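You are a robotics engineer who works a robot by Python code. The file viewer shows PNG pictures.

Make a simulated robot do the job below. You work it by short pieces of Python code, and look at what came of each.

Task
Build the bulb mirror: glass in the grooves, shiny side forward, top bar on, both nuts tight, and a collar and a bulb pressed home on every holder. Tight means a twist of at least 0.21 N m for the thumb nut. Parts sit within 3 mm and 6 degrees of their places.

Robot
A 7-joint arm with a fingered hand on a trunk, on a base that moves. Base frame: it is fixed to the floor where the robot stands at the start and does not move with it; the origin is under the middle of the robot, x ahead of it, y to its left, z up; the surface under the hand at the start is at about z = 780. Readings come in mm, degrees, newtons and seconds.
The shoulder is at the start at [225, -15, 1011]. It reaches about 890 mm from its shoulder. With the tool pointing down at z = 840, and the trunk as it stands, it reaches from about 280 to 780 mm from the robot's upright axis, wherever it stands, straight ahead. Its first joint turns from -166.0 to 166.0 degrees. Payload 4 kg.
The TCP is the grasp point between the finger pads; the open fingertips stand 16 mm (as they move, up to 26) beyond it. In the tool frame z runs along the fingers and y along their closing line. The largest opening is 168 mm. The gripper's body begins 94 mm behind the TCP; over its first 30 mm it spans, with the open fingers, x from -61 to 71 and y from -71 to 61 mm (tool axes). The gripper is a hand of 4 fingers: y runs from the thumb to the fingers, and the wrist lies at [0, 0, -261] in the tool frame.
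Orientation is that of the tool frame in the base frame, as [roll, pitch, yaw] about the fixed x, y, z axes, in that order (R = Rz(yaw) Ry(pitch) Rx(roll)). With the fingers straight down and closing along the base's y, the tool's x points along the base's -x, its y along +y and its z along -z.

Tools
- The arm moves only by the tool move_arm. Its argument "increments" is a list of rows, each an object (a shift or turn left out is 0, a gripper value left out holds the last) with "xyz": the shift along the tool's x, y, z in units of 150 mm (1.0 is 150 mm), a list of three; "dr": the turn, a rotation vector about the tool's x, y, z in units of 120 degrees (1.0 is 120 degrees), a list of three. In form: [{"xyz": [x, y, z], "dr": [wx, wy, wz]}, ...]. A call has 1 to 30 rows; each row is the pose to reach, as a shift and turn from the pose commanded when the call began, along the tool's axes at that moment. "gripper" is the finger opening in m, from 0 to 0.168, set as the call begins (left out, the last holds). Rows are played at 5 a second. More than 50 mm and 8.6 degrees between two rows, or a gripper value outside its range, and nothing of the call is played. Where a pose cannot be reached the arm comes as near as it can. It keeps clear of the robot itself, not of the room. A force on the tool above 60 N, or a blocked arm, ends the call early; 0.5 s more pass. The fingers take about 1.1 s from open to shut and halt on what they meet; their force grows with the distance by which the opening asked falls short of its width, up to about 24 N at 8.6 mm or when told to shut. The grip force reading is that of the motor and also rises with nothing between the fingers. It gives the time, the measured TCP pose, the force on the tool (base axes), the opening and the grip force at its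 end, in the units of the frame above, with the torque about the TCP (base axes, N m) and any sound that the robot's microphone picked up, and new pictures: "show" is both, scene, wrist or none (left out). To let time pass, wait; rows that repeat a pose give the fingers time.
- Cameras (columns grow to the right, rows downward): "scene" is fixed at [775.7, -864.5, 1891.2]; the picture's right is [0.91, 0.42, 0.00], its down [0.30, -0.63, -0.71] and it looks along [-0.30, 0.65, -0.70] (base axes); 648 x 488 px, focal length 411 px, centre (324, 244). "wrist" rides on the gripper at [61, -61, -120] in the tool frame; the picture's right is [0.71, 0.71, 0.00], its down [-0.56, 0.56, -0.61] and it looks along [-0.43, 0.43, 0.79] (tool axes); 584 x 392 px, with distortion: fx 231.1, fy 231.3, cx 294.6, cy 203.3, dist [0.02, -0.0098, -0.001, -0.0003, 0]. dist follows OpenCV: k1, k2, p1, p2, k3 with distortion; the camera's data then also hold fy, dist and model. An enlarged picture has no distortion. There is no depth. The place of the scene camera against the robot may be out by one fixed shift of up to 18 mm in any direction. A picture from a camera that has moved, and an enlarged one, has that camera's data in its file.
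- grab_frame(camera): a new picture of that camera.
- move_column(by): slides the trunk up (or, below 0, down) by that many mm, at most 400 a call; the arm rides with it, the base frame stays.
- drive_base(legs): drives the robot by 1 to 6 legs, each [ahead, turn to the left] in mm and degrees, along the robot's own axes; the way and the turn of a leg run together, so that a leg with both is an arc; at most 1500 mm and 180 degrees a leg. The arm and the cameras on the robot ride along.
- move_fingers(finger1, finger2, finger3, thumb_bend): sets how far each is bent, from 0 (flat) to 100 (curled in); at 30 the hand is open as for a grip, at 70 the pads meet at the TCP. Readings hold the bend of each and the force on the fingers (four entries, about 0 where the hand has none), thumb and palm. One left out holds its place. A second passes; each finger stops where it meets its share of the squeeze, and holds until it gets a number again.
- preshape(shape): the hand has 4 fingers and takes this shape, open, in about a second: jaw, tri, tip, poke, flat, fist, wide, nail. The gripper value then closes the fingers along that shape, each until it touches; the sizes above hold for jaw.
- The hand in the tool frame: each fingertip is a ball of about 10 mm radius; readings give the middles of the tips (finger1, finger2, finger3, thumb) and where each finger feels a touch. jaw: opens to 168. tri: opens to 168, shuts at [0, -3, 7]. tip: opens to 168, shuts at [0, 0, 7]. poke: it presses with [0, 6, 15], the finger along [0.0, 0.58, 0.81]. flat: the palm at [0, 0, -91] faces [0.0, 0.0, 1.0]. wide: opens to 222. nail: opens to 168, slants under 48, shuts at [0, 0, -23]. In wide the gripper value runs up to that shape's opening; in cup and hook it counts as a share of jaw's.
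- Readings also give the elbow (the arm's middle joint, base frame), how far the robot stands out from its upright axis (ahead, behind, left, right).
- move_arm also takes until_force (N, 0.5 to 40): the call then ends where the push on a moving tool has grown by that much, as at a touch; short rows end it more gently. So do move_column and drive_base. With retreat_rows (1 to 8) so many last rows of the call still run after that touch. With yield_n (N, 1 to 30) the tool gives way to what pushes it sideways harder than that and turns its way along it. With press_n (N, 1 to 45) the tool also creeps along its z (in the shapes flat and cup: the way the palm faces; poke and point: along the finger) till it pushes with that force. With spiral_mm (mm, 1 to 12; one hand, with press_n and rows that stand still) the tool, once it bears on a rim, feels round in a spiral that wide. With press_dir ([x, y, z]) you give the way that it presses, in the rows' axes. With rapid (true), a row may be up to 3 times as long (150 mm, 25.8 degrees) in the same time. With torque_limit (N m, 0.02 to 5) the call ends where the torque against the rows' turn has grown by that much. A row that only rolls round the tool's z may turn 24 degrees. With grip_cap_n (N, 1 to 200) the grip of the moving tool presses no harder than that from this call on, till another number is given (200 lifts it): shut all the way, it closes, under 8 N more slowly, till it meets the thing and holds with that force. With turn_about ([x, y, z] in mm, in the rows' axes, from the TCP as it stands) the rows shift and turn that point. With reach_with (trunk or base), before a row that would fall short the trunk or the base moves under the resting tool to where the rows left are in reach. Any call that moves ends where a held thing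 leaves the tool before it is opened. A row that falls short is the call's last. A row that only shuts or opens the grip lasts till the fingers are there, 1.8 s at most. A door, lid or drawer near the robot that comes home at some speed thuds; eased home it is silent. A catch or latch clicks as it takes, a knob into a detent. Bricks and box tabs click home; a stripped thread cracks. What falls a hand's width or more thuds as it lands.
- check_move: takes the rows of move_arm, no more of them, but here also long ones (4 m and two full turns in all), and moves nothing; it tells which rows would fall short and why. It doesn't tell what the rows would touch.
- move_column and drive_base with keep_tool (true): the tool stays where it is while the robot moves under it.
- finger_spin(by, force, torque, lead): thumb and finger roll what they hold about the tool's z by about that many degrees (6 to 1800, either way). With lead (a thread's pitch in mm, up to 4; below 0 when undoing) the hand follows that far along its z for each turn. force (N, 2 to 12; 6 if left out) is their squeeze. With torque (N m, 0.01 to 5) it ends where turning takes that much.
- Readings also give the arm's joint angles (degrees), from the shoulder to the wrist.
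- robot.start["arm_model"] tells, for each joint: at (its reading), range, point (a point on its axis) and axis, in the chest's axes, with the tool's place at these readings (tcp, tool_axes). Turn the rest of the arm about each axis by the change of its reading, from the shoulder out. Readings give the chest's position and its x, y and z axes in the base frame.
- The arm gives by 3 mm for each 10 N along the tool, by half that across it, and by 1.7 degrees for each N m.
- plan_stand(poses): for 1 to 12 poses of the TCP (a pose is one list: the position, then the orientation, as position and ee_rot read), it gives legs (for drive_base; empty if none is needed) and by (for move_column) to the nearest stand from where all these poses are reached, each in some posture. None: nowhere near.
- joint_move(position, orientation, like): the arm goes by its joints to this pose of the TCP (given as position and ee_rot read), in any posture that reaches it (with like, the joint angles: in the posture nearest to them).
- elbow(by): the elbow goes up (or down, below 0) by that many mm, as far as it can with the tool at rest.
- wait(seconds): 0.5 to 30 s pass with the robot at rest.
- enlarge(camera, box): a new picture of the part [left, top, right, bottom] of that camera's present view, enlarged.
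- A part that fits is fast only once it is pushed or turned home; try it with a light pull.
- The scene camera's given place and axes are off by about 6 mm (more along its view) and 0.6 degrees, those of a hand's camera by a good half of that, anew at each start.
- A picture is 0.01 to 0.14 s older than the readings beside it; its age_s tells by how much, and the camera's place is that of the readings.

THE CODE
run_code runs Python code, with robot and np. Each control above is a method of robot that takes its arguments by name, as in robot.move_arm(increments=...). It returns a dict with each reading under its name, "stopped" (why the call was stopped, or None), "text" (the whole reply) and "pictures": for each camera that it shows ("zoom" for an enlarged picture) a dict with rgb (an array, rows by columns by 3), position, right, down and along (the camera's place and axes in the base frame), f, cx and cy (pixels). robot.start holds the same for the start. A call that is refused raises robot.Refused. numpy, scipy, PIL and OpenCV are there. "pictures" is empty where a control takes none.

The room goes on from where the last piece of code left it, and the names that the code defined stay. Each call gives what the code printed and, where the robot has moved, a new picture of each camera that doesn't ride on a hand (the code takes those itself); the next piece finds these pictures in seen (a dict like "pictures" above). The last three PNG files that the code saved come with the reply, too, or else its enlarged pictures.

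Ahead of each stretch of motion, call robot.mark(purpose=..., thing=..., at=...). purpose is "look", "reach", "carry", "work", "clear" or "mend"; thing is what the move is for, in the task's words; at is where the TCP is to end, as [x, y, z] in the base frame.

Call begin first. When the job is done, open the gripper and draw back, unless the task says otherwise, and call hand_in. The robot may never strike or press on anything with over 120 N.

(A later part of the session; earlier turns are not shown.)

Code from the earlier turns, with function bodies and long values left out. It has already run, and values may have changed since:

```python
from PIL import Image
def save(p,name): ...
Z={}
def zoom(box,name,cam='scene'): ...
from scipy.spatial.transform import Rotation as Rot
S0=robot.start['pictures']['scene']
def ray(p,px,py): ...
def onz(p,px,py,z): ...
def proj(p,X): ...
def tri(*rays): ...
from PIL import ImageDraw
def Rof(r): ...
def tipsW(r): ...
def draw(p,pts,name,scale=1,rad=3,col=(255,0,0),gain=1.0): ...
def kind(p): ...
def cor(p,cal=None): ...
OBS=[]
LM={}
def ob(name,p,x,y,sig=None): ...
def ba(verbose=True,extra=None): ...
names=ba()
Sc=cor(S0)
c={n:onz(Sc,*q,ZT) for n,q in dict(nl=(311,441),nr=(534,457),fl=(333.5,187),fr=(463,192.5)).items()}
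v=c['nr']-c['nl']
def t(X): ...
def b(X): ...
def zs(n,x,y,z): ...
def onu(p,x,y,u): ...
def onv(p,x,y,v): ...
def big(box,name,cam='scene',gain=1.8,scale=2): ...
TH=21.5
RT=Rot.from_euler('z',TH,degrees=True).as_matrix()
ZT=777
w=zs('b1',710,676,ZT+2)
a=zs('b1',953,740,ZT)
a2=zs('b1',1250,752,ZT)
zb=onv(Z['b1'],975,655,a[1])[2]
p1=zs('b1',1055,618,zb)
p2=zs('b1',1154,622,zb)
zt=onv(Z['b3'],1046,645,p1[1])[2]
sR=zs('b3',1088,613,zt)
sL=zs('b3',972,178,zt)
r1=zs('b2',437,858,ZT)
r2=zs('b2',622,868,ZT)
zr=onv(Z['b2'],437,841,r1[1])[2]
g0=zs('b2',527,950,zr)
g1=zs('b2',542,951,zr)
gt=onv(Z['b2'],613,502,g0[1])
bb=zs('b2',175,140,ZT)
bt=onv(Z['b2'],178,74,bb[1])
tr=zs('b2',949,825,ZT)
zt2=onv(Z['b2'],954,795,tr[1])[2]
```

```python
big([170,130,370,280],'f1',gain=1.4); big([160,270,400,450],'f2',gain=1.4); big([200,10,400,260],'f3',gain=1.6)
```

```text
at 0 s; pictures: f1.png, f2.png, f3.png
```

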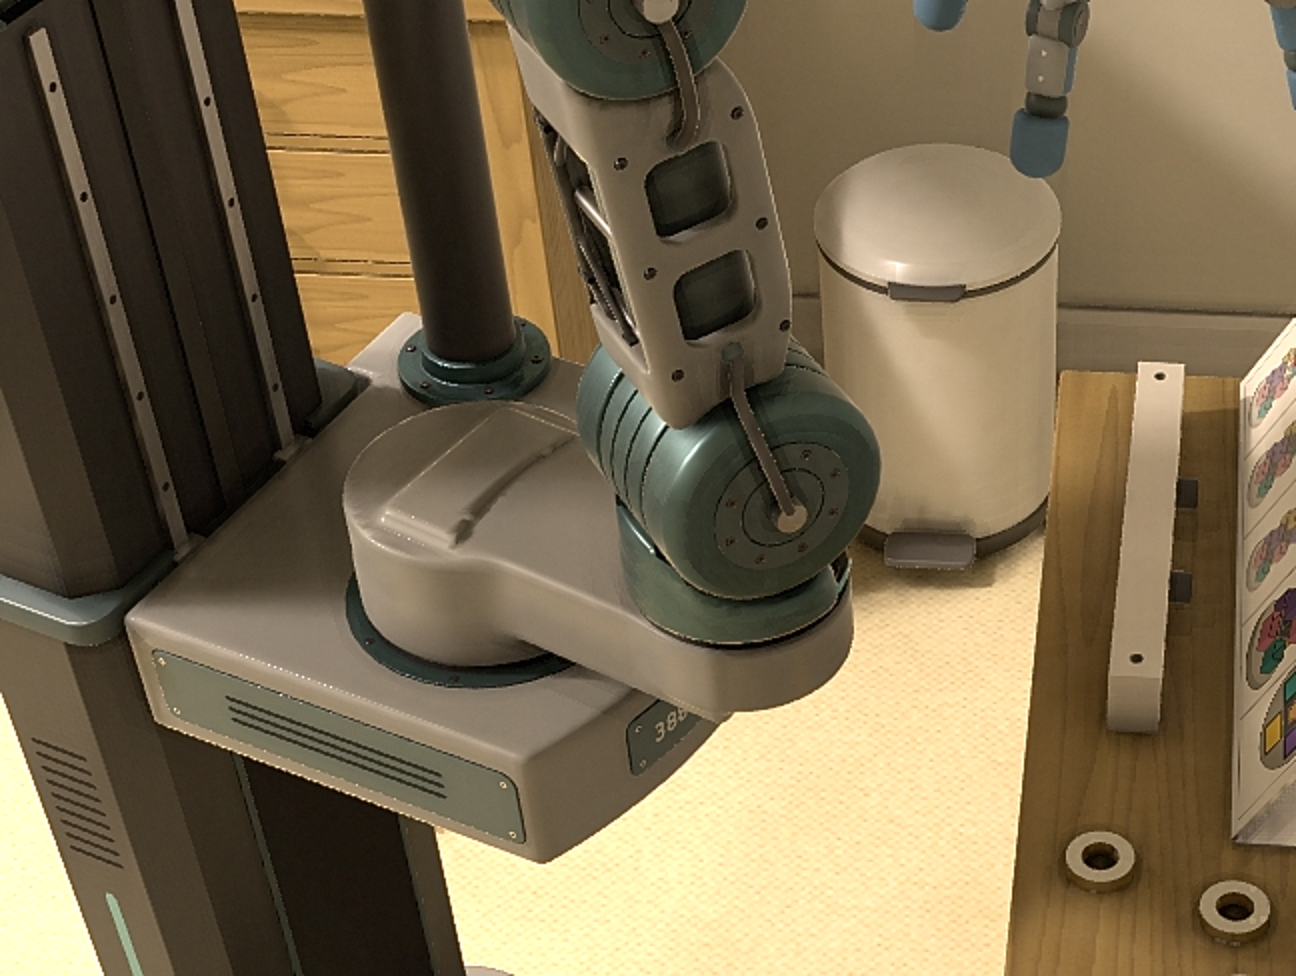

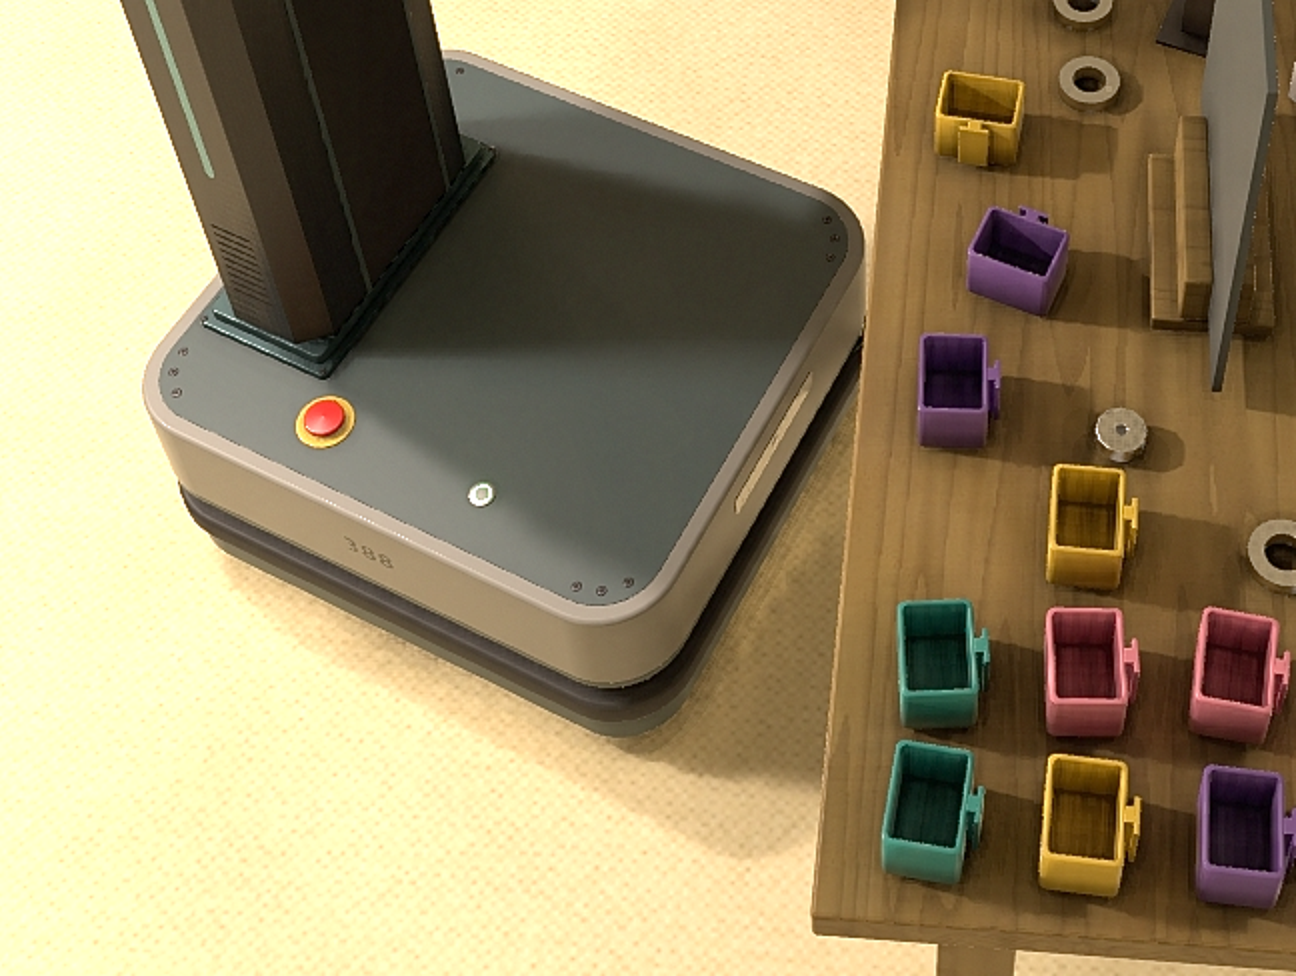

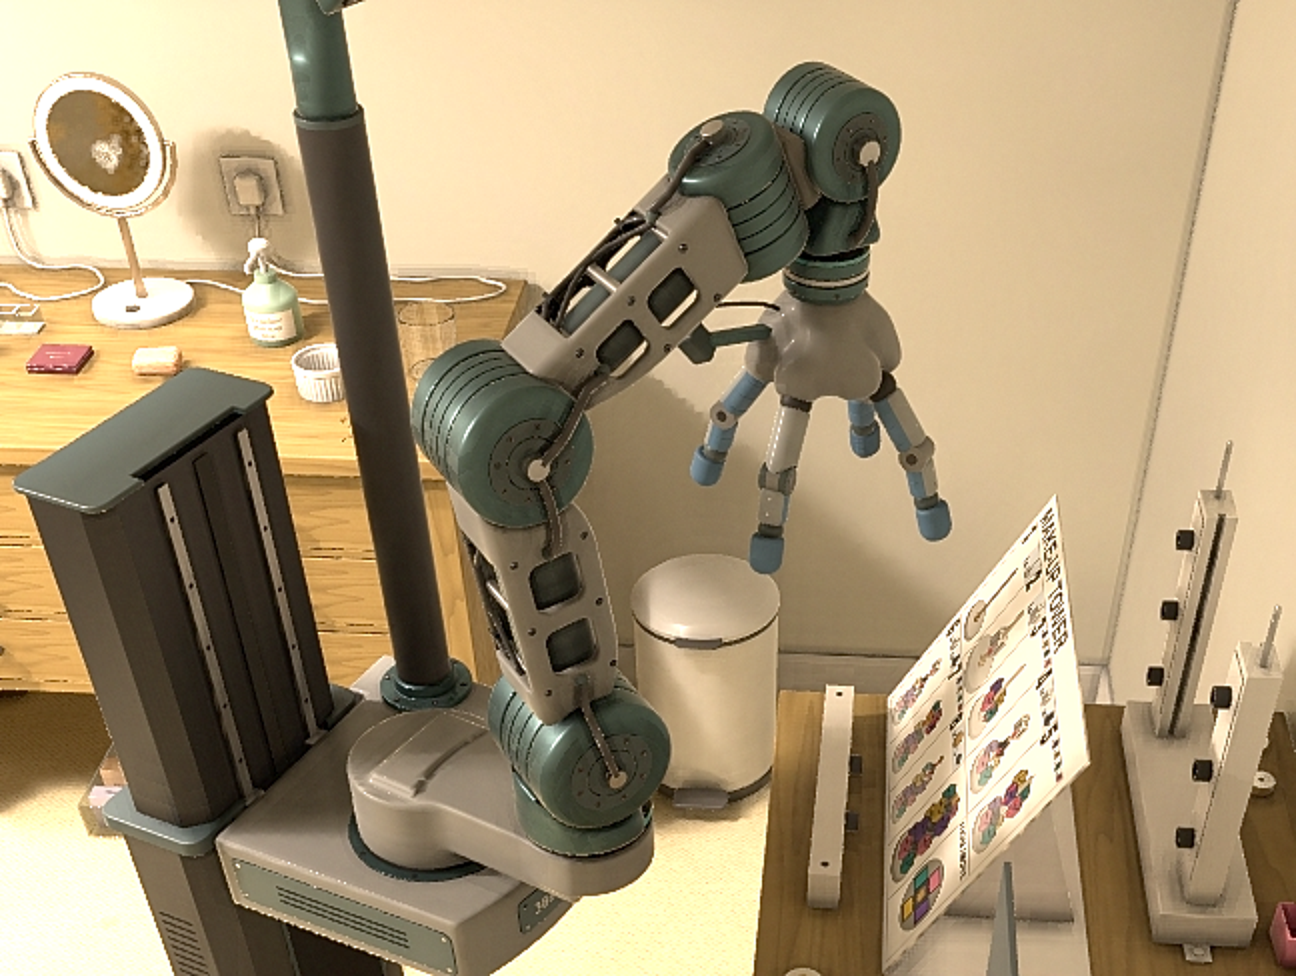

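```python
print('bin pedal',zs('f1',930,565,15),'far wall/skirting top',zs('f1',1150,310,100),zs('b3',690,610,100))
print('dresser leg',t(onz(cor(S0),112,227,0)))
print('wall skirting',t(onz(cor(S0),452,460,0)),t(onz(cor(S0),459,487,0)))
print('table back edge',zs('a7',610,415,ZT),zs('b3',1142,736,ZT),zs('a7',625,420,ZT),zs('b3',1150,732,ZT))
print('mast foot',onz(cor(Z['f1']),475,360,935), 'chest corners',onz(cor(Z['f1']),525,762,931),onz(cor(Z['f1']),127,615,931),onz(cor(Z['f1']),410,314,931))
print('leg',onv(S0,333,446,-660),onv(S0,347,446,-660))
AM=robot.start['arm_model']
AP=np.array(AM['point']);AA=np.array(AM['axis']);AA/=np.linalg.norm(AA,axis=1)[:,None];AQ=np.array(AM['at']);ARG=np.array(AM['range'])
def rotm(a,th):
    x,y,z=a;c=np.cos(th);s=np.sin(th);C=1-c
    return np.array([[c+x*x*C,x*y*C-z*s,x*z*C+y*s],[y*x*C+z*s,c+y*y*C,y*z*C-x*s],[z*x*C-y*s,z*y*C+x*s,c+z*z*C]])
TA=np.array(AM['tool_axes']).T
def fk(q,st):
    # st=(x,y,heading,chest z) in the base frame
    R=rotm((0,0,1),np.radians(st[2]));p=np.array([st[0],st[1],st[3]],float)
    P=[];A=[];F=[]
    for i in range(7):
        P.append(R@AP[i]+p);A.append(R@AA[i])
        Ri=rotm(AA[i],np.radians(q[i]-AQ[i]))
        p=p+R@(AP[i]-Ri@AP[i]);R=R@Ri;F.append((R,p))
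    return R@np.array(AM['tcp'])+p,R@TA,np.array(P),np.array(A),F
def stand(r):
    ca=np.array(r['chest axes']);return np.array([r['chest position'][0],r['chest position'][1],np.degrees(np.arctan2(ca[0][1],ca[0][0])),r['chest position'][2]])
def arm_spheres(q,st):
    p,R,P,A,F=fk(q,st);S=[]
    def seg(a,c,r,n):
        for s in np.linspace(0,1,n): S.append(np.r_[a+(c-a)*s,r])
    up=np.array([0,0,1.])
    seg(P[0]+up*45,P[1]-up*15,62,3)
    seg(P[2]-A[2]*25,P[2]+A[2]*25,64,2)
    seg(P[2],P[3],56,5)
    seg(P[3]-A[3]*22,P[3]+A[3]*22,60,2)
    seg(P[3],P[4],48,5)
    seg(P[4]-A[4]*22,P[4]+A[4]*22,48,2)
    seg(P[5]-A[5]*15,P[5]+A[5]*15,45,2)
    seg(P[5],P[6],36,3)
    return np.array(S),p,R
ST0=stand(robot.start)
S,p,R=arm_spheres(robot.start['joint angles'],ST0);print(p,R)
def draw_sph(pic,S,name):
    pc=cor(pic);im=Image.fromarray(np.asarray(pic['rgb']).astype(np.uint8));d=ImageDraw.Draw(im)
    for s in S:
        x,y=proj(pc,s[:3]);rr=s[3]*pc['f']/((s[:3]-pc['position'])@pc['along']);d.ellipse([x-rr,y-rr,x+rr,y+rr],outline=(255,0,0))
    im.save(name+'.png')
draw_sph(Z['f3'],S,'m0')
```

```text
bin pedal [ 179.8 1057.3   15. ] far wall/skirting top [ 399.3 1415.1  100. ] [ 913.1 1419.8  100. ]
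dresser leg [-1168.    874.3     0. ]
wall skirting [ 898.5 -445.8    0. ] [ 911.4 -546.7    0. ]
table back edge [ 894.6 -684.3  777. ] [900.5 385.3 777. ] [ 900.3 -685.8  777. ] [904.4 388.3 777. ]
mast foot [-51.4 152.1 935. ] chest corners [ 152.4 -113.   931. ] [ -95.8 -110.5  931. ] [-115.4  178.3  931. ]
leg [ 395.9 -660.   673. ] [ 434.2 -660.   680.7]
[ 345.7  163.8 1236.7] [[-1. -0.  0.]
 [-0.  1.  0.]
 [-0.  0. -1.]]
at 0 s; pictures: m0.png
```

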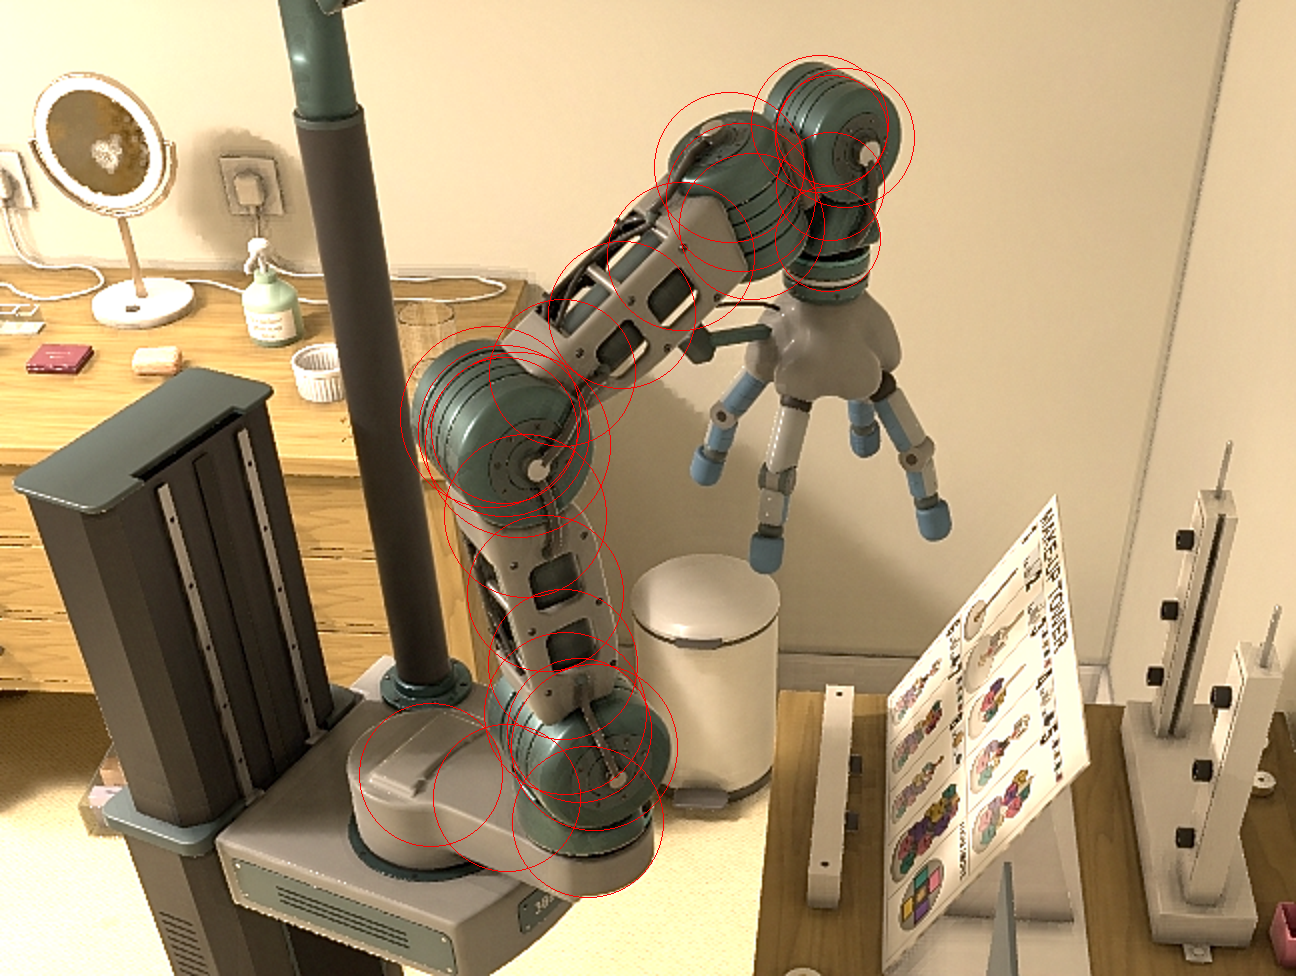

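```python
P0=np.array(robot.start['position']);R0=Rof(robot.start)
def onplane(p,x,y,P,n):
    o,d=ray(cor(p),x,y); return o+d*((P-o)@n)/(d@n)
def tl(X): return (X-P0)@R0
h=big([303,70,393,160],'h1',gain=1.7)
for nm,q in dict(knuckle3=(423,299),base3=(394,214),tipj3=(441,348),tip3=(450,375),knuckle1=(207,251),tipj1=(200,293),body3=(411,178),wrist=(376,95),wristl=(278,95)).items():
    print(nm,tl(onplane(Z['h0'],*q,P0+R0@np.array([0,-10 if 'knuckle' in nm else 0,0]),R0[:,1])))
print('cam',[tl(onplane(Z['h0'],*q,P0+R0@np.array([0,-61,0]),R0[:,1])) for q in [(158,165),(184,146),(199,185),(178,192)]])
CL={}
for nm,(zn,x,y,z) in dict(y1=('z2',142,88,822),p1=('z2',158,148,822),p2=('z2',131,204,822),y2=('z2',189,262,822),t1=('z2',124,322,822),t2=('z2',120,385,822),k1=('z2',187,325,822),y3=('z2',186,390,822),k2=('z2',253,327,822),p3=('z2',256,394,822),t3=('z2',343,248,822),hub1=('z2',335,340,817),hub2=('z2',342,405,817),hub3=('b2',742,455,817),sp1=('b2',771,725,780),sp2=('b2',786,882,780),sp3=('b2',510,392,780),pink=('b2',1207,169,822),ball=('b2',746,370,788),pole=('z2',463,287,797),marL=('z2',395,288,795),marR=('z2',525,298,795)).items():
    CL[nm]=zs(zn,x,y,z);print(nm,CL[nm])
print('pole top',onv(Z['z2'],518,176,CL['pole'][1]))
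a=zs('b2',1157,263,ZT);print('cup h',onv(Z['b2'],1180,205,a[1]))
a=zs('b2',738,580,ZT);print('hub h',onv(Z['b2'],751,520,a[1]))
a=zs('b2',790,910,ZT+3);print('sp2 h',onv(Z['b2'],803,848,a[1]))
for nm,(zn,x,y) in dict(c1=('b2',167,300),c2=('b2',336,364),c3=('b2',345,484),c4=('a8',105,304),c5=('a8',437,108),c6=('a7',230,209),c7=('a7',447,227)).items():
    CL[nm]=zs(zn,x,y,ZT+9);print(nm,CL[nm])
CL['nut1']=zs('a6',163,348,ZT+14);CL['nut2']=zs('b3',1085,909,ZT+14);CL['c8']=zs('b3',1063,817,ZT+9);print(CL['nut1'],CL['nut2'],CL['c8'])
big([355,338,382,360],'n1',scale=1); big([325,250,373,292],'cc',scale=1)
```

```text
knuckle3 [-75.9 -10.  -49.5]
base3 [-48.9  -0.  -96.7]
tipj3 [-87.6   0.  -12.2]
tip3 [-95.4  -0.    5.8]
knuckle1 [ 77.2 -10.  -48.6]
tipj1 [ 87.7  -0.  -10.7]
body3 [ -58.4    0.  -122.2]
wrist [ -32.3   -0.  -169.1]
wristl [  32.2   -0.  -157.4]
cam [array([  85.2,  -61. , -127.5]), array([  67. ,  -61. , -143.1]), array([  57.1,  -61. , -120.3]), array([  71.7,  -61. , -112.8])]
y1 [ 398.2 -219.2  822. ]
p1 [ 423.4 -320.3  822. ]
p2 [ 391.6 -408.9  822. ]
y2 [ 465.1 -484.8  822. ]
t1 [ 390.9 -566.2  822. ]
t2 [ 390.3 -638.9  822. ]
k1 [ 463.2 -564.8  822. ]
y3 [ 462.4 -639.3  822. ]
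k2 [ 538.6 -561.9  822. ]
p3 [ 538.5 -638.4  822. ]
t3 [ 652.6 -452.9  822. ]
hub1 [ 631.7 -568.5  817. ]
hub2 [ 631.7 -641.7  817. ]
hub3 [ 626.1 -169.1  817. ]
sp1 [ 634.4 -276.7  780. ]
sp2 [ 633.8 -349.3  780. ]
sp3 [ 536.9 -108.3  780. ]
pink [844.2   8.  822. ]
ball [637.9 -95.6 788. ]
pole [ 797.7 -480.9  797. ]
marL [ 716.  -486.9  795. ]
marR [ 870.  -489.1  795. ]
pole top [ 792.4 -480.9 1031.1]
cup h [831.5  -7.7 814.3]
hub h [ 627.2 -202.3  815.8]
sp2 h [ 632.5 -361.6  821.1]
c1 [386.8 -70.1 786. ]
c2 [ 461.4 -102.7  786. ]
c3 [ 465.6 -169.9  786. ]
c4 [ 569.4 -485.5  786. ]
c5 [ 747.2 -363.   786. ]
c6 [ 747.1 -611.6  786. ]
c7 [ 841.4 -613.   786. ]
[ 483.8 -421.8  791. ] [851.8 249.6 791. ] [854.4 315.3 786. ]
at 0 s; pictures: h1.png, n1.png, cc.png
```

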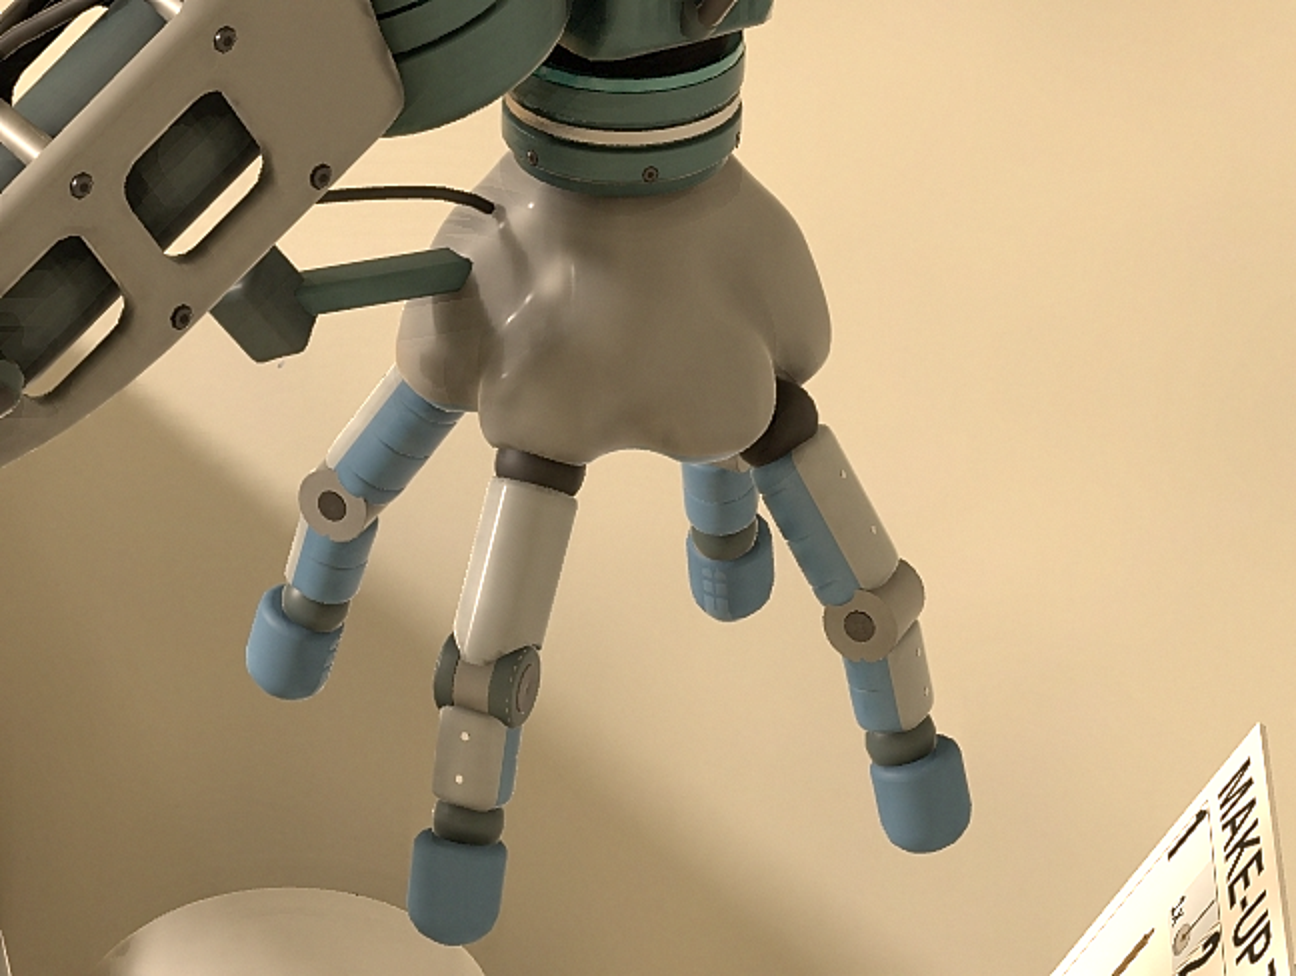

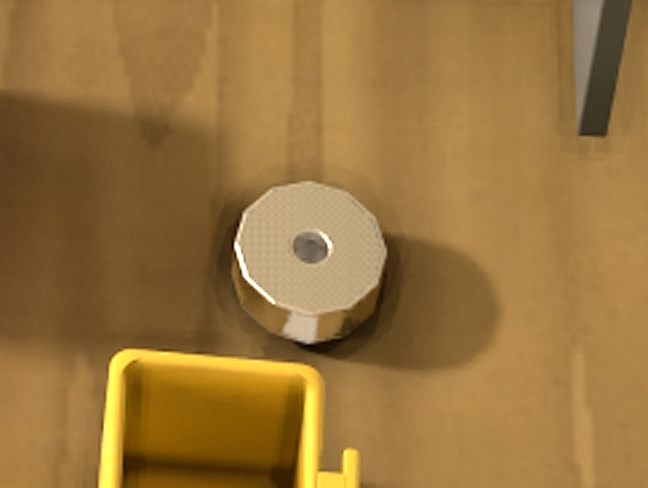

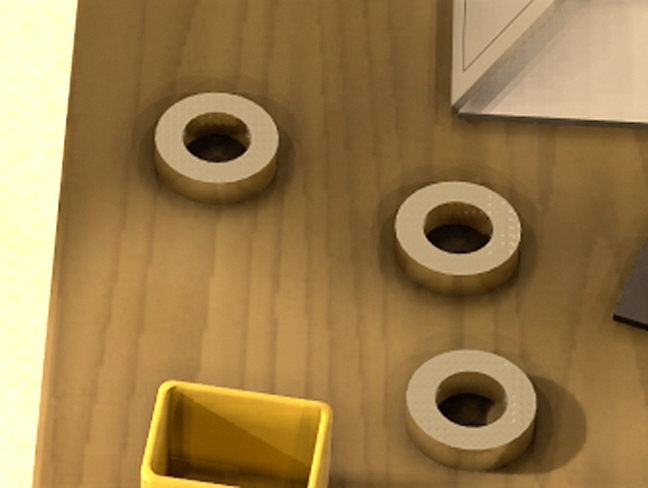

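```python
a=zs('n1',236,246,791);c_=zs('n1',386,250,791);print('nut dia',np.linalg.norm(a-c_),'hole',np.linalg.norm(zs('n1',293,246,791)-zs('n1',333,246,791)))
a=zs('n1',309,343,ZT);print('nut h',onv(Z['n1'],311,314,a[1]))
print('collar',np.linalg.norm(zs('cc',155,138,787)-zs('cc',279,138,787)),np.linalg.norm(zs('cc',183,137,787)-zs('cc',250,137,787)));a=zs('cc',217,203,ZT);print(onv(Z['cc'],217,183,a[1]))
print('bulb dia',np.linalg.norm(zs('b2',983,697,820)-zs('b2',1091,697,820)))
print('holder dia',onv(Z['b1'],1105,176,55)[2]-onv(Z['b1'],1105,244,55)[2], 'len',onv(Z['b1'],1081,210,55),onv(Z['b1'],1135,210,55))
# world (table axes)
def sd_box(X,lo,hi):
    lo=np.array(lo,float);hi=np.array(hi,float);q=np.abs(X-(lo+hi)/2)-(hi-lo)/2
    return np.linalg.norm(np.maximum(q,0),axis=1)+np.minimum(q.max(1),0)
def sd_cyl(X,c,r,z0,z1,ax=2):
    o=[i for i in range(3) if i!=ax]
    q=np.stack([np.linalg.norm(X[:,o]-np.array(c),axis=1)-r,np.abs(X[:,ax]-(z0+z1)/2)-(z1-z0)/2],1)
    return np.linalg.norm(np.maximum(q,0),axis=1)+np.minimum(q.max(1),0)
def sd_prism(X,poly,v0,v1):
    P=np.array(poly,float);p=X[:,[0,2]];d=np.full(len(X),1e9);ins=np.ones(len(X),bool)
    for i in range(len(P)):
        a=P[i];e=P[(i+1)%len(P)]-a;w=p-a;tt=np.clip(w@e/(e@e),0,1);d=np.minimum(d,np.linalg.norm(w-tt[:,None]*e,axis=1));ins&=(e[0]*w[:,1]-e[1]*w[:,0])>=0
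    d=np.where(ins,-d,d);q=np.stack([d,np.abs(X[:,1]-(v0+v1)/2)-(v1-v0)/2],1)
    return np.linalg.norm(np.maximum(q,0),axis=1)+np.minimum(q.max(1),0)
WORLD={}
def addbox(n,lo,hi): WORLD[n]=lambda X:sd_box(X,lo,hi)
def addcyl(n,c,r,z0,z1,ax=2): WORLD[n]=lambda X:sd_cyl(X,c,r,z0,z1,ax)
def addsph(n,c,r): WORLD[n]=lambda X:np.linalg.norm(X-np.array(c),axis=1)-r
addbox('table',(340,-688,700),(902,390,777)); addbox('wall',(917,-2000,0),(1200,2000,2500))
WORLD['card']=lambda X:sd_prism(X,[(459,779),(465,777),(613,1042),(608,1046)],-48,374)
WORLD['wedge']=lambda X:sd_prism(X,[(465,777),(644,777),(582,985)],33,293)
addbox('fbase',(716,14,777),(807,352,815)); addbox('postR',(740,32,814),(772,83,1075)); addbox('postL',(740,285,814),(772,336,1075))
addcyl('studR',(757,50),3,1075,1134); addcyl('studL',(757,321),3,1075,1134)
HOLD={}
for s_,v_ in (('R',55),('L',310)):
    for i,z_ in enumerate((880,960,1040)): HOLD[s_+str(i+1)]=np.array([724.,v_,z_]); addcyl('h'+s_+str(i+1),(v_,z_),10,724,742,0)
addbox('glass',(533,-392,788),(540,-178,1049)); addbox('rack',(501,-346,777),(573,-227,789)); addbox('rack2',(517,-346,777),(557,-227,827))
addbox('bar',(385,40,777),(438,343,820)); addbox('tray',(698,-317,777),(821,-77,797))
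BULB={}
for i,v_ in enumerate((-105.5,-165.6,-226,-286)):
    for j,u_ in enumerate((729,789)): BULB['b%d%d'%(j,i)]=np.array([u_,v_,822.]); addsph('b%d%d'%(j,i),(u_,v_,822),21)
for n in 'y1 p1 p2 y2 t1 t2 k1 y3 k2 p3 t3 pink'.split(): addcyl(n,CL[n][:2]+[2,3],33,777,818)
for n in ('hub1','hub2','hub3'): addcyl(n,CL[n][:2],35,777,817)
addcyl('sp1',CL['sp1'][:2],20,777,792);addcyl('sp2',CL['sp2'][:2],20,777,822);addcyl('sp3',CL['sp3'][:2],20,777,822)
for n in ('sp1','sp2','sp3'): addcyl(n+'b',CL[n][:2],36,777,781)
addsph('ball',(638,-95,789),16); addcyl('marble',(794,-486),79,777,797); addcyl('pole',(795,-481),10,777,1035)
for n in 'c1 c2 c3 c4 c5 c6 c7 c8'.split(): addcyl(n,CL[n][:2],19.5,777,787)
for n in ('nut1','nut2'): addcyl(n,CL[n][:2],14.5,777,791)
def clear(S,skip=()):
    X=t(S[:,:3]);best=[]
    for n,f in WORLD.items():
        if n in skip: continue
        d=f(X)-S[:,3];i=d.argmin();best.append((round(float(d[i]),1),n,int(i)))
    best.sort();return best
FD=np.array([[1,0,0],[0,1,0],[-1,0,0],[0,-1,0.]])
def finger_pts(r,z=7):
    B=np.array([42,-103.]);T_=np.array([r,z-18.]);L1,L2=64.,42.
    d=T_-B;D=min(np.linalg.norm(d),L1+L2-0.01);a=(L1*L1-L2*L2+D*D)/(2*D);hh=np.sqrt(max(L1*L1-a*a,0));e=d/np.linalg.norm(d)
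    K=B+a*e+hh*np.array([e[1],-e[0]])
    return [(B,15),((B*2+K)/3,14),((B+2*K)/3,14),(K,14),((K+T_)/2,12),(T_,11),(np.array([r,z-8.]),11.5),(np.array([r,z]),10.5)]
def hand_spheres(tips):
    S=[]
    for e,tp in zip(FD,tips):
        r,z=(tp,7) if np.isscalar(tp) else tp
        for p_,rad in finger_pts(r,z): S.append(np.r_[e*p_[0]+[0,0,p_[1]],rad])
        S.append(np.r_[e*36+[0,0,-116],23]);S.append(np.r_[e*26+[0,0,-138],26])
    S+= [[0,0,-128,37],[0,0,-160,36],[0,0,-185,34],[65,-65,-128,19],[45,-45,-134,10]]
    return np.array(S,float)
def hand_world(p,R,tips):
    H=hand_spheres(tips);H[:,:3]=H[:,:3]@R.T+p;return H
def ik(p,R,st,q0,q1=None,it=60,null=0.0):
    q=np.array(q0,float)
    if q1 is not None:q[0]=q1
    for k in range(it):
        pp,RR,P,A,F=fk(q,st);e=np.r_[(p-pp)/300,Rot.from_matrix(R@RR.T).as_rotvec()]
        if np.linalg.norm(e)<2e-4:break
        J=np.vstack([np.cross(A,pp-P).T/300,A.T])
        if q1 is not None:J[:,0]=0
        for _ in range(2):
            dq=J.T@np.linalg.solve(J@J.T+1e-3*np.eye(6),e)
            lim=((q<=ARG[:,0]+1e-6)&(dq<0))|((q>=ARG[:,1]-1e-6)&(dq>0))
            if not lim.any():break
            J[:,lim]=0
        m=np.abs(dq).max()
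        if m>0.4:dq*=0.4/m
        q=np.clip(q+np.degrees(dq),ARG[:,0],ARG[:,1])
    return q,np.linalg.norm(e)
def margin(q): return np.minimum(q-ARG[:,0],ARG[:,1]-q)
def seed(p,R,st,q1):
    w=p-261*R[:,2];Rb=rotm((0,0,1),np.radians(st[2]));wl=(w-np.array([st[0],st[1],st[3]]))@Rb
    sh=np.array([60+166*np.cos(np.radians(-q1)),166*np.sin(np.radians(-q1))]);az=np.degrees(np.arctan2(wl[1]-sh[1],wl[0]-sh[0]))
    return np.array([q1,np.clip((-az-q1+180)%360-180,-130,130),20,80,0,50,0.])
def sols(p,R,st,step=15,skip=()):
    out=[]
    for q1 in np.arange(-105,121,step):
        s0=seed(p,R,st,q1)
        # roll from the geometry
        q,e=ik(p,R,st,s0,q1,it=25)
        if e>1e-3:
            s0[6]=-np.sign(q[6])*120; q,e=ik(p,R,st,s0,q1,it=25)
        if e<1e-3:
            S,_,_=arm_spheres(q,st);out.append((q,margin(q).min(),clear(S,skip)[0]))
    return out
def TR(zdir,cam):
    # tool axes in the base frame from the finger direction and the side where the camera is (both in table axes)
    z=np.array(zdir,float);z/=np.linalg.norm(z);c=np.array(cam,float);c=c-z*(c@z);c/=np.linalg.norm(c);s=np.cross(z,c)
    x=(c+s)/np.sqrt(2);y=np.cross(z,x);return RT@np.stack([x,y,z],1)
def TY(zdir,ydir):
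    z=np.array(zdir,float);z/=np.linalg.norm(z);y=np.array(ydir,float);y=y-z*(y@z);y/=np.linalg.norm(y);return RT@np.stack([np.cross(y,z),y,z],1)
def ST(u,v,h=0,z=1100): p_=b([u,v,0]);return np.array([p_[0],p_[1],h+TH,z])
def dirv(az,el): az,el=np.radians([az,el]);return np.array([np.cos(az)*np.cos(el),np.sin(az)*np.cos(el),-np.sin(el)])
Rr=TR((0,0,-1),(-1,0,0));print(t(Rr@np.array([61,-61,0])))
import time;t0=time.time()
for q,m,c_ in sols(P0,R0,ST0): print(q,round(m),c_)
print(time.time()-t0)
```

```text
nut dia 27.716503930063492 hole 7.406534410874785
nut h [ 484.2 -433.5  787.2]
collar 38.26377058568943 20.678973886464338
[387.6 -89.2 786.1]
bulb dia 41.422324679790634
holder dia 25.12603165754183 len [725.4  55.  955.4] [740.7  55.  956.3]
[-86.3  -0.    0. ]
[-90.   90.6  -0.2  67.3  -0.3 112.8 -90.5] 2 (250.4, 'table', 2)
[-75.   74.4  -9.8  77.4  -0.3 112.3 -89.2] 3 (224.6, 'table', 2)
[-60.   54.6 -17.8  84.5  -0.3 113.2 -84.4] 2 (203.5, 'bar', 2)
[-45.   29.8 -23.5  88.8  -0.3 114.6 -74.6] 0 (187.2, 'bar', 2)
[-15.  -28.8 -23.6  88.9  -0.3 114.7 -46. ] 0 (187.0, 'table', 2)
[  0.  -53.8 -18.   84.7  -0.3 113.3 -36. ] 2 (192.2, 'table', 2)
[ 15.  -73.7 -10.   77.6  -0.4 112.5 -31. ] 3 (203.5, 'table', 2)
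[ 30.  -90.1  -0.5  67.6  -0.4 112.9 -29.7] 2 (217.8, 'y1', 2)
0.4099462032318115
at 0 s; pictures: none, as the robot has not moved
```

```python
def best(p,R,st,skip=(),step=15):
    s=sols(p,R,st,step,skip)
    if not s:return None
    return max(s,key=lambda x:min(x[1]*3,x[2][0]))
def fmt(s): return '-' if s is None else '%s m%.0f %s'%(np.round(s[0]).astype(int).tolist(),s[1],s[2][:2])
for beta,dep,dl in [(0,80,0),(20,62,0),(35,42,0),(45,28,35),(55,15,55)]:
    for sg,stands in ((1,[(190,-100,0),(190,0,0),(240,-100,0),(240,0,0)]),(-1,[(110,400,0),(300,660,-30),(450,680,-90),(450,680,0)])):
        d=np.array([0,sg*np.sin(np.radians(beta)),-np.cos(np.radians(beta))])
        p=b([758,184+sg*dl,1340-dep]);R=TR(d,(-1,0,0))
        for s_ in stands: print(beta,sg,s_,fmt(best(p,R,ST(*s_,1104))))
```

```text
0 1 (190, -100, 0) -
0 1 (190, 0, 0) -
0 1 (240, -100, 0) -
0 1 (240, 0, 0) -
0 -1 (110, 400, 0) -
0 -1 (300, 660, -30) -
0 -1 (450, 680, -90) -
0 -1 (450, 680, 0) -
20 1 (190, -100, 0) -
20 1 (190, 0, 0) -
20 1 (240, -100, 0) -
20 1 (240, 0, 0) -
20 -1 (110, 400, 0) -
20 -1 (300, 660, -30) -
20 -1 (450, 680, -90) [-60, 36, 12, 47, -34, 105, -79] m10 (101.0, 'card')
20 -1 (450, 680, 0) [45, 27, 13, 46, -28, 103, -91] m12 (103.3, 'wall')
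35 1 (190, -100, 0) -
35 1 (190, 0, 0) -
35 1 (240, -100, 0) -
35 1 (240, 0, 0) -
35 -1 (110, 400, 0) -
35 -1 (300, 660, -30) -
35 -1 (450, 680, -90) -
35 -1 (450, 680, 0) -
45 1 (190, -100, 0) -
45 1 (190, 0, 0) -
45 1 (240, -100, 0) -
45 1 (240, 0, 0) -
45 -1 (110, 400, 0) -
45 -1 (300, 660, -30) -
45 -1 (450, 680, -90) -
45 -1 (450, 680, 0) [15, 48, 12, 52, 49, 65, -162] m10 (75.5, 'wall')
55 1 (190, -100, 0) -
55 1 (190, 0, 0) -
55 1 (240, -100, 0) -
55 1 (240, 0, 0) -
55 -1 (110, 400, 0) -
55 -1 (300, 660, -30) -
55 -1 (450, 680, -90) [-90, 52, 7, 65, 49, 48, -151] m21 (91.0, 'wall')
55 -1 (450, 680, 0) [0, 71, 13, 59, 26, 52, -145] m27 (98.8, 'wall')
at 0 s; pictures: none, as the robot has not moved
```

```python
def ik5(p,R,st,q0,it=40):
    q=np.array(q0,float);zt=R[:,2];wt=p-260.8*zt
    for k in range(it):
        pp,RR,P,A,F=fk(q,st);z=RR[:,2];w=P[5]
        ax=np.cross(z,zt);sn=np.linalg.norm(ax);ang=np.arctan2(sn,z@zt);er=ax/max(sn,1e-9)*ang
        e=np.r_[(wt-w)/200,er]
        if np.linalg.norm(e)<2e-4:break
        Jr=A.T-np.outer(z,z@A.T)
        J=np.vstack([np.cross(A,w-P).T/200,Jr]);J[:,0]=0;J[:,6]=0
        for _ in range(3):
            dq=J.T@np.linalg.solve(J@J.T+2e-3*np.eye(6),e)
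            lim=((q<=ARG[:,0]+1e-6)&(dq<0))|((q>=ARG[:,1]-1e-6)&(dq>0))
            if not lim.any():break
            J[:,lim]=0
        m=np.abs(dq).max()
        if m<1e-5:break
        if m>0.4:dq*=0.4/m
        q=np.clip(q+np.degrees(dq),ARG[:,0],ARG[:,1])
    rv=Rot.from_matrix(R@RR.T).as_rotvec();q[6]=(q[6]+np.degrees(rv@A[6])+180)%360-180
    return q,np.linalg.norm(e)
def sols(p,R,st,step=15,skip=(),roll=True,q1s=None):
    out=[];w=p-261*R[:,2]
    for q1 in (np.arange(-105,121,step) if q1s is None else q1s):
        s0=seed(p,R,st,q1);sh=fk(s0,st)[2][2]
        if np.linalg.norm(w-sh)>556: continue
        for j6 in (60,-20):
            s0[5]=j6;q,e=ik5(p,R,st,s0,30)
            if e<1e-3 and (not roll or abs(q[6])<172):
                S,_,_=arm_spheres(q,st);out.append((q,(margin(q) if roll else margin(q)[:6]).min(),clear(S,skip)[0]));break
    return out
def best(p,R,st,skip=(),step=15,roll=True):
    s=sols(p,R,st,step,skip,roll)
    if not s:return None
    return max(s,key=lambda x:min(x[1]*3,x[2][0]))
for beta,dep,dl in [(10,72,0),(20,62,0),(35,42,0),(45,28,35),(55,15,55)]:
    for sg,stands in ((1,[(190,-50,0),(240,-100,0),(240,0,0),(290,-50,0)]),(-1,[(110,400,0),(300,660,-30),(450,680,-90),(450,680,0)])):
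        d=np.array([0,sg*np.sin(np.radians(beta)),-np.cos(np.radians(beta))])
        p=b([758,184+sg*dl,1340-dep]);R=TR(d,(-1,0,0))
        for s_ in stands:
            s=best(p,R,ST(*s_,1104),roll=False)
            if s: print(beta,sg,s_,fmt(s))
```

```text
10 1 (290, -50, 0) [-15, -21, 4, 59, 21, 113, -28] m2 (5.4, 'card')
10 -1 (450, 680, -90) [-45, 13, 17, 42, -13, 114, -91] m1 (67.9, 'card')
20 1 (290, -50, 0) [15, -61, 14, 44, 40, 112, -35] m3 (19.1, 'card')
20 -1 (450, 680, -90) [-60, 36, 12, 47, -34, 105, -79] m10 (101.0, 'card')
20 -1 (450, 680, 0) [45, 27, 13, 46, -28, 103, -91] m12 (103.3, 'wall')
45 -1 (450, 680, 0) [15, 49, 12, 52, 49, 65, -162] m35 (75.6, 'wall')
55 -1 (450, 680, -90) [-90, 52, 7, 65, 49, 48, -151] m35 (91.1, 'wall')
55 -1 (450, 680, 0) [15, 51, 3, 71, 30, 49, -145] m54 (99.1, 'wall')
at 0 s; pictures: none, as the robot has not moved
```

```python
stands=[(450,650,0),(520,650,0),(560,660,0),(480,640,-90),(560,640,-90),(520,700,-45)]
for s_ in stands:
    st=ST(*s_,1100);print('STAND',s_)
    for beta,dep in [(15,66),(20,60),(25,55),(30,48)]:
        d=np.array([0,-np.sin(np.radians(beta)),-np.cos(np.radians(beta))])
        print('  glass',beta,fmt(best(b([758,184,1342-dep]),TR(d,(-1,0,0)),st)))
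    print('  barpick',fmt(best(b([404,191,805]),TR((0,0,-1),(1,0,0)),st,roll=False)))
    print('  barhigh',fmt(best(b([757,186,1170]),TR((0,0,-1),(-1,0,0)),st,roll=False)))
    print('  nut2',fmt(best(b([852,250,795]),TR((0,0,-1),(0,1,0)),st,roll=False)))
    print('  studL',fmt(best(b([757,321,1150]),TR((0,0,-1),(0,1,0)),st,roll=False)))
```

```text
STAND (450, 650, 0)
  glass 15 [45, 24, 11, 48, -17, 108, -98] m7 (95.2, 'card')
  glass 20 [30, 46, 12, 46, -22, 103, -100] m12 (101.7, 'wall')
  glass 25 [30, 48, 9, 51, -38, 98, -86] m17 (104.1, 'wall')
  glass 30 [0, 82, 26, 27, -27, 99, -101] m16 (101.5, 'wall')
  barpick [30, 94, 50, 85, 0, 45, 11] m41 (105.1, 'card')
  barhigh [60, 3, 10, 71, 0, 99, -108] m16 (70.2, 'card')
  nut2 [45, 7, 37, 113, 0, 30, -7] m34 (8.3, 'wall')
  studL [15, 58, -5, 93, 0, 92, -28] m23 (100.6, 'wall')
STAND (520, 650, 0)
  glass 15 [45, 35, 4, 57, -10, 104, -116] m11 (99.8, 'wall')
  glass 20 [45, 37, -1, 63, -19, 99, -109] m16 (100.5, 'wall')
  glass 25 [30, 58, 1, 62, -19, 93, -114] m22 (100.0, 'wall')
  glass 30 [30, 64, -1, 63, -42, 87, -96] m28 (102.3, 'wall')
  barpick [45, 86, 49, 86, 0, 45, 4] m49 (90.9, 'card')
  barhigh [75, -9, 4, 79, 0, 97, -111] m18 (54.8, 'card')
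  nut2 [75, -29, 34, 121, 0, 26, -1] m26 (9.2, 'wall')
  studL [15, 72, -8, 95, 0, 92, -42] m23 (87.7, 'wall')
STAND (560, 660, 0)
  glass 15 [60, 21, 0, 62, -10, 103, -117] m12 (99.6, 'card')
  glass 20 [45, 42, -1, 63, -7, 98, -126] m17 (90.7, 'wall')
  glass 25 [45, 44, -6, 69, -13, 91, -121] m24 (90.6, 'wall')
  glass 30 [45, 49, -9, 73, -29, 86, -109] m29 (90.7, 'wall')
  barpick [45, 88, 56, 72, 0, 51, 2] m47 (90.4, 'card')
  barhigh [75, -2, 2, 81, 0, 97, -118] m18 (69.8, 'card')
  nut2 [90, -44, 34, 119, 0, 26, -1] m28 (9.1, 'wall')
  studL [120, -78, -6, 94, 0, 92, 3] m23 (86.3, 'card')
STAND (480, 640, -90)
  glass 15 [-60, 37, 3, 58, -21, 106, -92] m9 (61.7, 'card')
  glass 20 [-75, 58, 6, 54, -28, 102, -91] m13 (101.1, 'card')
  glass 25 [-90, 77, 13, 45, -36, 100, -88] m15 (103.9, 'wall')
  glass 30 -
  barpick [75, -89, 35, 115, 0, 30, 59] m32 (117.7, 'card')
  barhigh [-60, 37, 5, 78, 0, 97, -112] m18 (61.7, 'card')
  nut2 [-60, 17, 34, 119, 0, 26, -2] m28 (9.0, 'wall')
  studL [-90, 67, -8, 96, 0, 92, -22] m23 (101.2, 'wall')
STAND (560, 640, -90)
  glass 15 [-60, 51, -5, 67, -11, 103, -115] m12 (83.9, 'card')
  glass 20 [-75, 70, -1, 64, -12, 98, -119] m17 (99.6, 'wall')
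  glass 25 [-75, 73, -6, 69, -23, 92, -110] m23 (100.4, 'wall')
  glass 30 [-75, 79, -7, 69, -46, 87, -92] m28 (102.9, 'wall')
  barpick [90, -91, 40, 105, 0, 35, 46] m42 (117.7, 'card')
  barhigh [-60, 50, 0, 84, 0, 97, -125] m18 (83.8, 'card')
  nut2 [-45, 6, 27, 135, 0, 18, -6] m12 (8.4, 'wall')
  studL [-105, 98, -4, 91, 0, 92, -38] m23 (100.1, 'wall')
STAND (520, 700, -45)
  glass 15 [0, 33, 7, 53, -12, 105, -112] m10 (100.2, 'wall')
  glass 20 [0, 34, 3, 59, -22, 100, -103] m15 (101.2, 'wall')
  glass 25 [-15, 56, 4, 57, -26, 94, -106] m21 (100.9, 'wall')
  glass 30 [-15, 61, 3, 57, -49, 89, -87] m26 (104.0, 'wall')
  barpick [105, -58, 39, 107, 0, 34, 43] m40 (117.7, 'card')
  barhigh [30, -11, 7, 75, 0, 98, -109] m17 (61.7, 'card')
  nut2 [15, -8, 34, 120, 0, 26, -7] m27 (8.2, 'wall')
  studL [-30, 68, -6, 93, 0, 92, -38] m23 (100.1, 'wall')
at 0 s; pictures: none, as the robot has not moved
```

```python
from scipy.spatial.transform import Slerp
STATE=dict(r=robot.start,cmd=None,tips=[94]*4)
def pose():
    r=STATE['r'];return np.array(r['position'],float),Rof(r)
def cmdpose(): return STATE['cmd'] if STATE['cmd'] is not None else pose()
def show(r,extra=()):
    p=np.array(r['position']);R=Rof(r)
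    print('t=%.1f'%r['clock'],'stop:',r['stopped'],'| tcp',t(p),'z',np.round(t(R[:,2]),3).tolist(),'y',np.round(t(R[:,1]),3).tolist(),'| F',t(r['wrist_force']),'T',np.round(t(r['wrist_torque']),2).tolist(),'| w',r['width'],'gf',r['gripper_force'],r['finger forces'],'| q',np.round(r['joint angles']).astype(int).tolist(),'cz',r['chest position'][2])
    std=set(robot.start.keys())
    for k in r:
        if k not in std: print('   ',k,':',r[k])
    for l in r['text'].split('\n'):
        if l.split(':')[0] not in r: print('   >',l)
    for k in extra: print('   ',k,r[k])
def upd(r,cmd=None,quiet=False,extra=()):
    STATE['r']=r;STATE['cmd']=cmd if not r['stopped'] else None
    if not quiet: show(r,extra)
    return r
def path(wps,v=45,w=8.0,ease=True,blend=0.3,start=None):
    # wps: list of (position in table axes, R); smooth path from the commanded pose
    p0,R0_=start or cmdpose();Ps=[p0]+[b(x[0]) for x in wps];Rs=[R0_]
    for x in wps: Rs.append(x[1] if len(x)>1 and x[1] is not None else Rs[-1])
    L=[max(np.linalg.norm(Ps[i+1]-Ps[i])/v,np.degrees(Rot.from_matrix(Rs[i].T@Rs[i+1]).magnitude())/w,1e-3) for i in range(len(wps))]
    cs=np.r_[0,np.cumsum(L)];sl=Slerp(cs,Rot.from_matrix(Rs));Ps=np.array(Ps)
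    def lin(s): s=np.clip(s,0,cs[-1]);return np.array([np.interp(s,cs,Ps[:,k]) for k in range(3)]),sl(s)
    def at(s):
        for i in range(1,len(cs)-1):
            hw=min(blend*L[i-1],blend*L[i],2.0)
            if abs(s-cs[i])<hw:
                u=(s-cs[i]+hw)/(2*hw);(pa,Ra),(pb,Rb),(pc,Rc)=lin(cs[i]-hw),lin(cs[i]),lin(cs[i]+hw)
                rv=(1-u)**2*(Rb.inv()*Ra).as_rotvec()+u*u*(Rb.inv()*Rc).as_rotvec()
                return (1-u)**2*pa+2*u*(1-u)*pb+u*u*pc,Rb*Rot.from_rotvec(rv)
        return lin(s)
    tot=cs[-1]
    if ease:
        n=int(np.ceil(tot))+1
        while True:
            wts=np.array([min(1,0.45+0.35*i,0.3+0.35*(n-1-i)) for i in range(n)])
            if wts.sum()>=tot:break
            n+=1
    else: n=int(np.ceil(tot-1e-9));wts=np.ones(n)
    ss=np.cumsum(wts)/wts.sum()*tot
    return [(pp,rr.as_matrix()) for pp,rr in map(at,ss)]
def torows(poses,start=None):
    p0,R0_=start or cmdpose();rows=[];prev=np.zeros(3)
    for p,R in poses:
        rv=Rot.from_matrix(R0_.T@R).as_rotvec();a=np.linalg.norm(rv)
        if a>1e-6:
            alt=rv*(a-2*np.pi)/a
            if np.linalg.norm(alt-prev)<np.linalg.norm(rv-prev): rv=alt
        prev=rv;rows.append(dict(xyz=(R0_.T@(p-p0)/150).tolist(),dr=(np.degrees(rv)/120).tolist()))
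    return rows
def sim(poses,tips=None,skip=(),held=None,q=None,st=None,verbose=True,hskip=()):
    q=np.array(STATE['r']['joint angles'] if q is None else q,float);st=stand(STATE['r']) if st is None else st
    wa=(1e9,);wh=(1e9,);wo=(1e9,);we=0;wm=1e9
    for i,(p,R) in enumerate(poses):
        q,e=ik(p,R,st,q);we=max(we,e);wm=min(wm,margin(q).min())
        ca=clear(arm_spheres(q,st)[0],skip)[0];ch=clear(hand_world(p,R,tips or STATE['tips']),tuple(skip)+tuple(hskip))[0]
        if ca[0]<wa[0]:wa=ca+(i,)
        if ch[0]<wh[0]:wh=ch+(i,)
        if held is not None:
            H=np.array(held,float).copy();H[:,:3]=H[:,:3]@R.T+p;co=clear(H,tuple(skip)+tuple(hskip))[0]
            if co[0]<wo[0]:wo=co+(i,)
    if verbose: print('sim rows',len(poses),'err %.4f'%we,'margin %.0f'%wm,'arm',wa,'hand',wh,'held',wo if held is not None else '','q',np.round(q).astype(int).tolist())
    return dict(q=q,err=we,arm=wa,hand=wh,held=wo,margin=wm)
def chk(poses):
    r=robot.check_move(increments=torows(poses[:30]));print('check:',r['text']);return r
def run(poses,quiet=False,**kw):
    n=int(np.ceil(len(poses)/30));k=int(np.ceil(len(poses)/n))
    for i in range(0,len(poses),k):
        part=poses[i:i+k];r=robot.move_arm(increments=torows(part),**kw)
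        plain=not any(x in kw for x in('press_n','yield_n','spiral_mm'))
        ok=np.linalg.norm(np.array(r['position'])-part[-1][0])<4
        upd(r,part[-1] if plain and ok else None,quiet)
        if 'gripper' in kw: kw=dict(kw);kw.pop('gripper')
        if r['stopped'] or not ok: break
    return r
def mark(purpose,thing,at): robot.mark(purpose=purpose,thing=thing,at=[float(x) for x in b(at)])
def Rz(a): return rotm((0,0,1),np.radians(a))
beta=25;dG=np.array([0,np.sin(np.radians(beta)),-np.cos(np.radians(beta))])
RG=TR(dG,(1,0,0));pG=np.array([536.5,-286,996.])
pre=pG-125*dG
p0,R0=pose();Rmid=TR((0,0.1,-1),(-0.2,1,0))
PP=path([((t(p0)+pre)/2+[0,0,25],Rmid),(pre,RG)],w=8.4)
sim(PP,[50]*4);chk(PP)
sim(path([(pG,RG)],start=PP[-1]),[50]*4,q=sim(PP,[50]*4,verbose=False)['q'])
```

```text
sim rows 27 err 0.1233 margin 0 arm (193.6, 'glass', 23, 26) hand (39.9, 'glass', 7, 26) held  q [26, -16, 34, 51, 52, 115, 52]
check: would fall short: row 22, 23, 24, 25, 26, 27 (row 22: joint 6 at its end (1 is at the shoulder); short by 9.0 mm and 4.0 degrees; no clear posture reaches the last pose from here; it does with the base 100.0 mm ahead and 0.0 to the left; it does with the tool turned by [-6.0, -13.0, -4.0] degrees about the base axes; with reach_with the robot looks for a place from which the rows are in reach)
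fingertips at the last pose, as now bent (base frame): [[704.0, -146.0, 1074.0], [582.0, -194.0, 1074.0], [538.0, -84.0, 1130.0], [661.0, -36.0, 1130.0]]
sim rows 5 err 0.0840 margin 0 arm (83.9, 'glass', 23, 4) hand (20.2, 'glass', 1, 4) held  q [7, 4, 48, 54, 84, 111, 17]
at 0 s; pictures: scene
```

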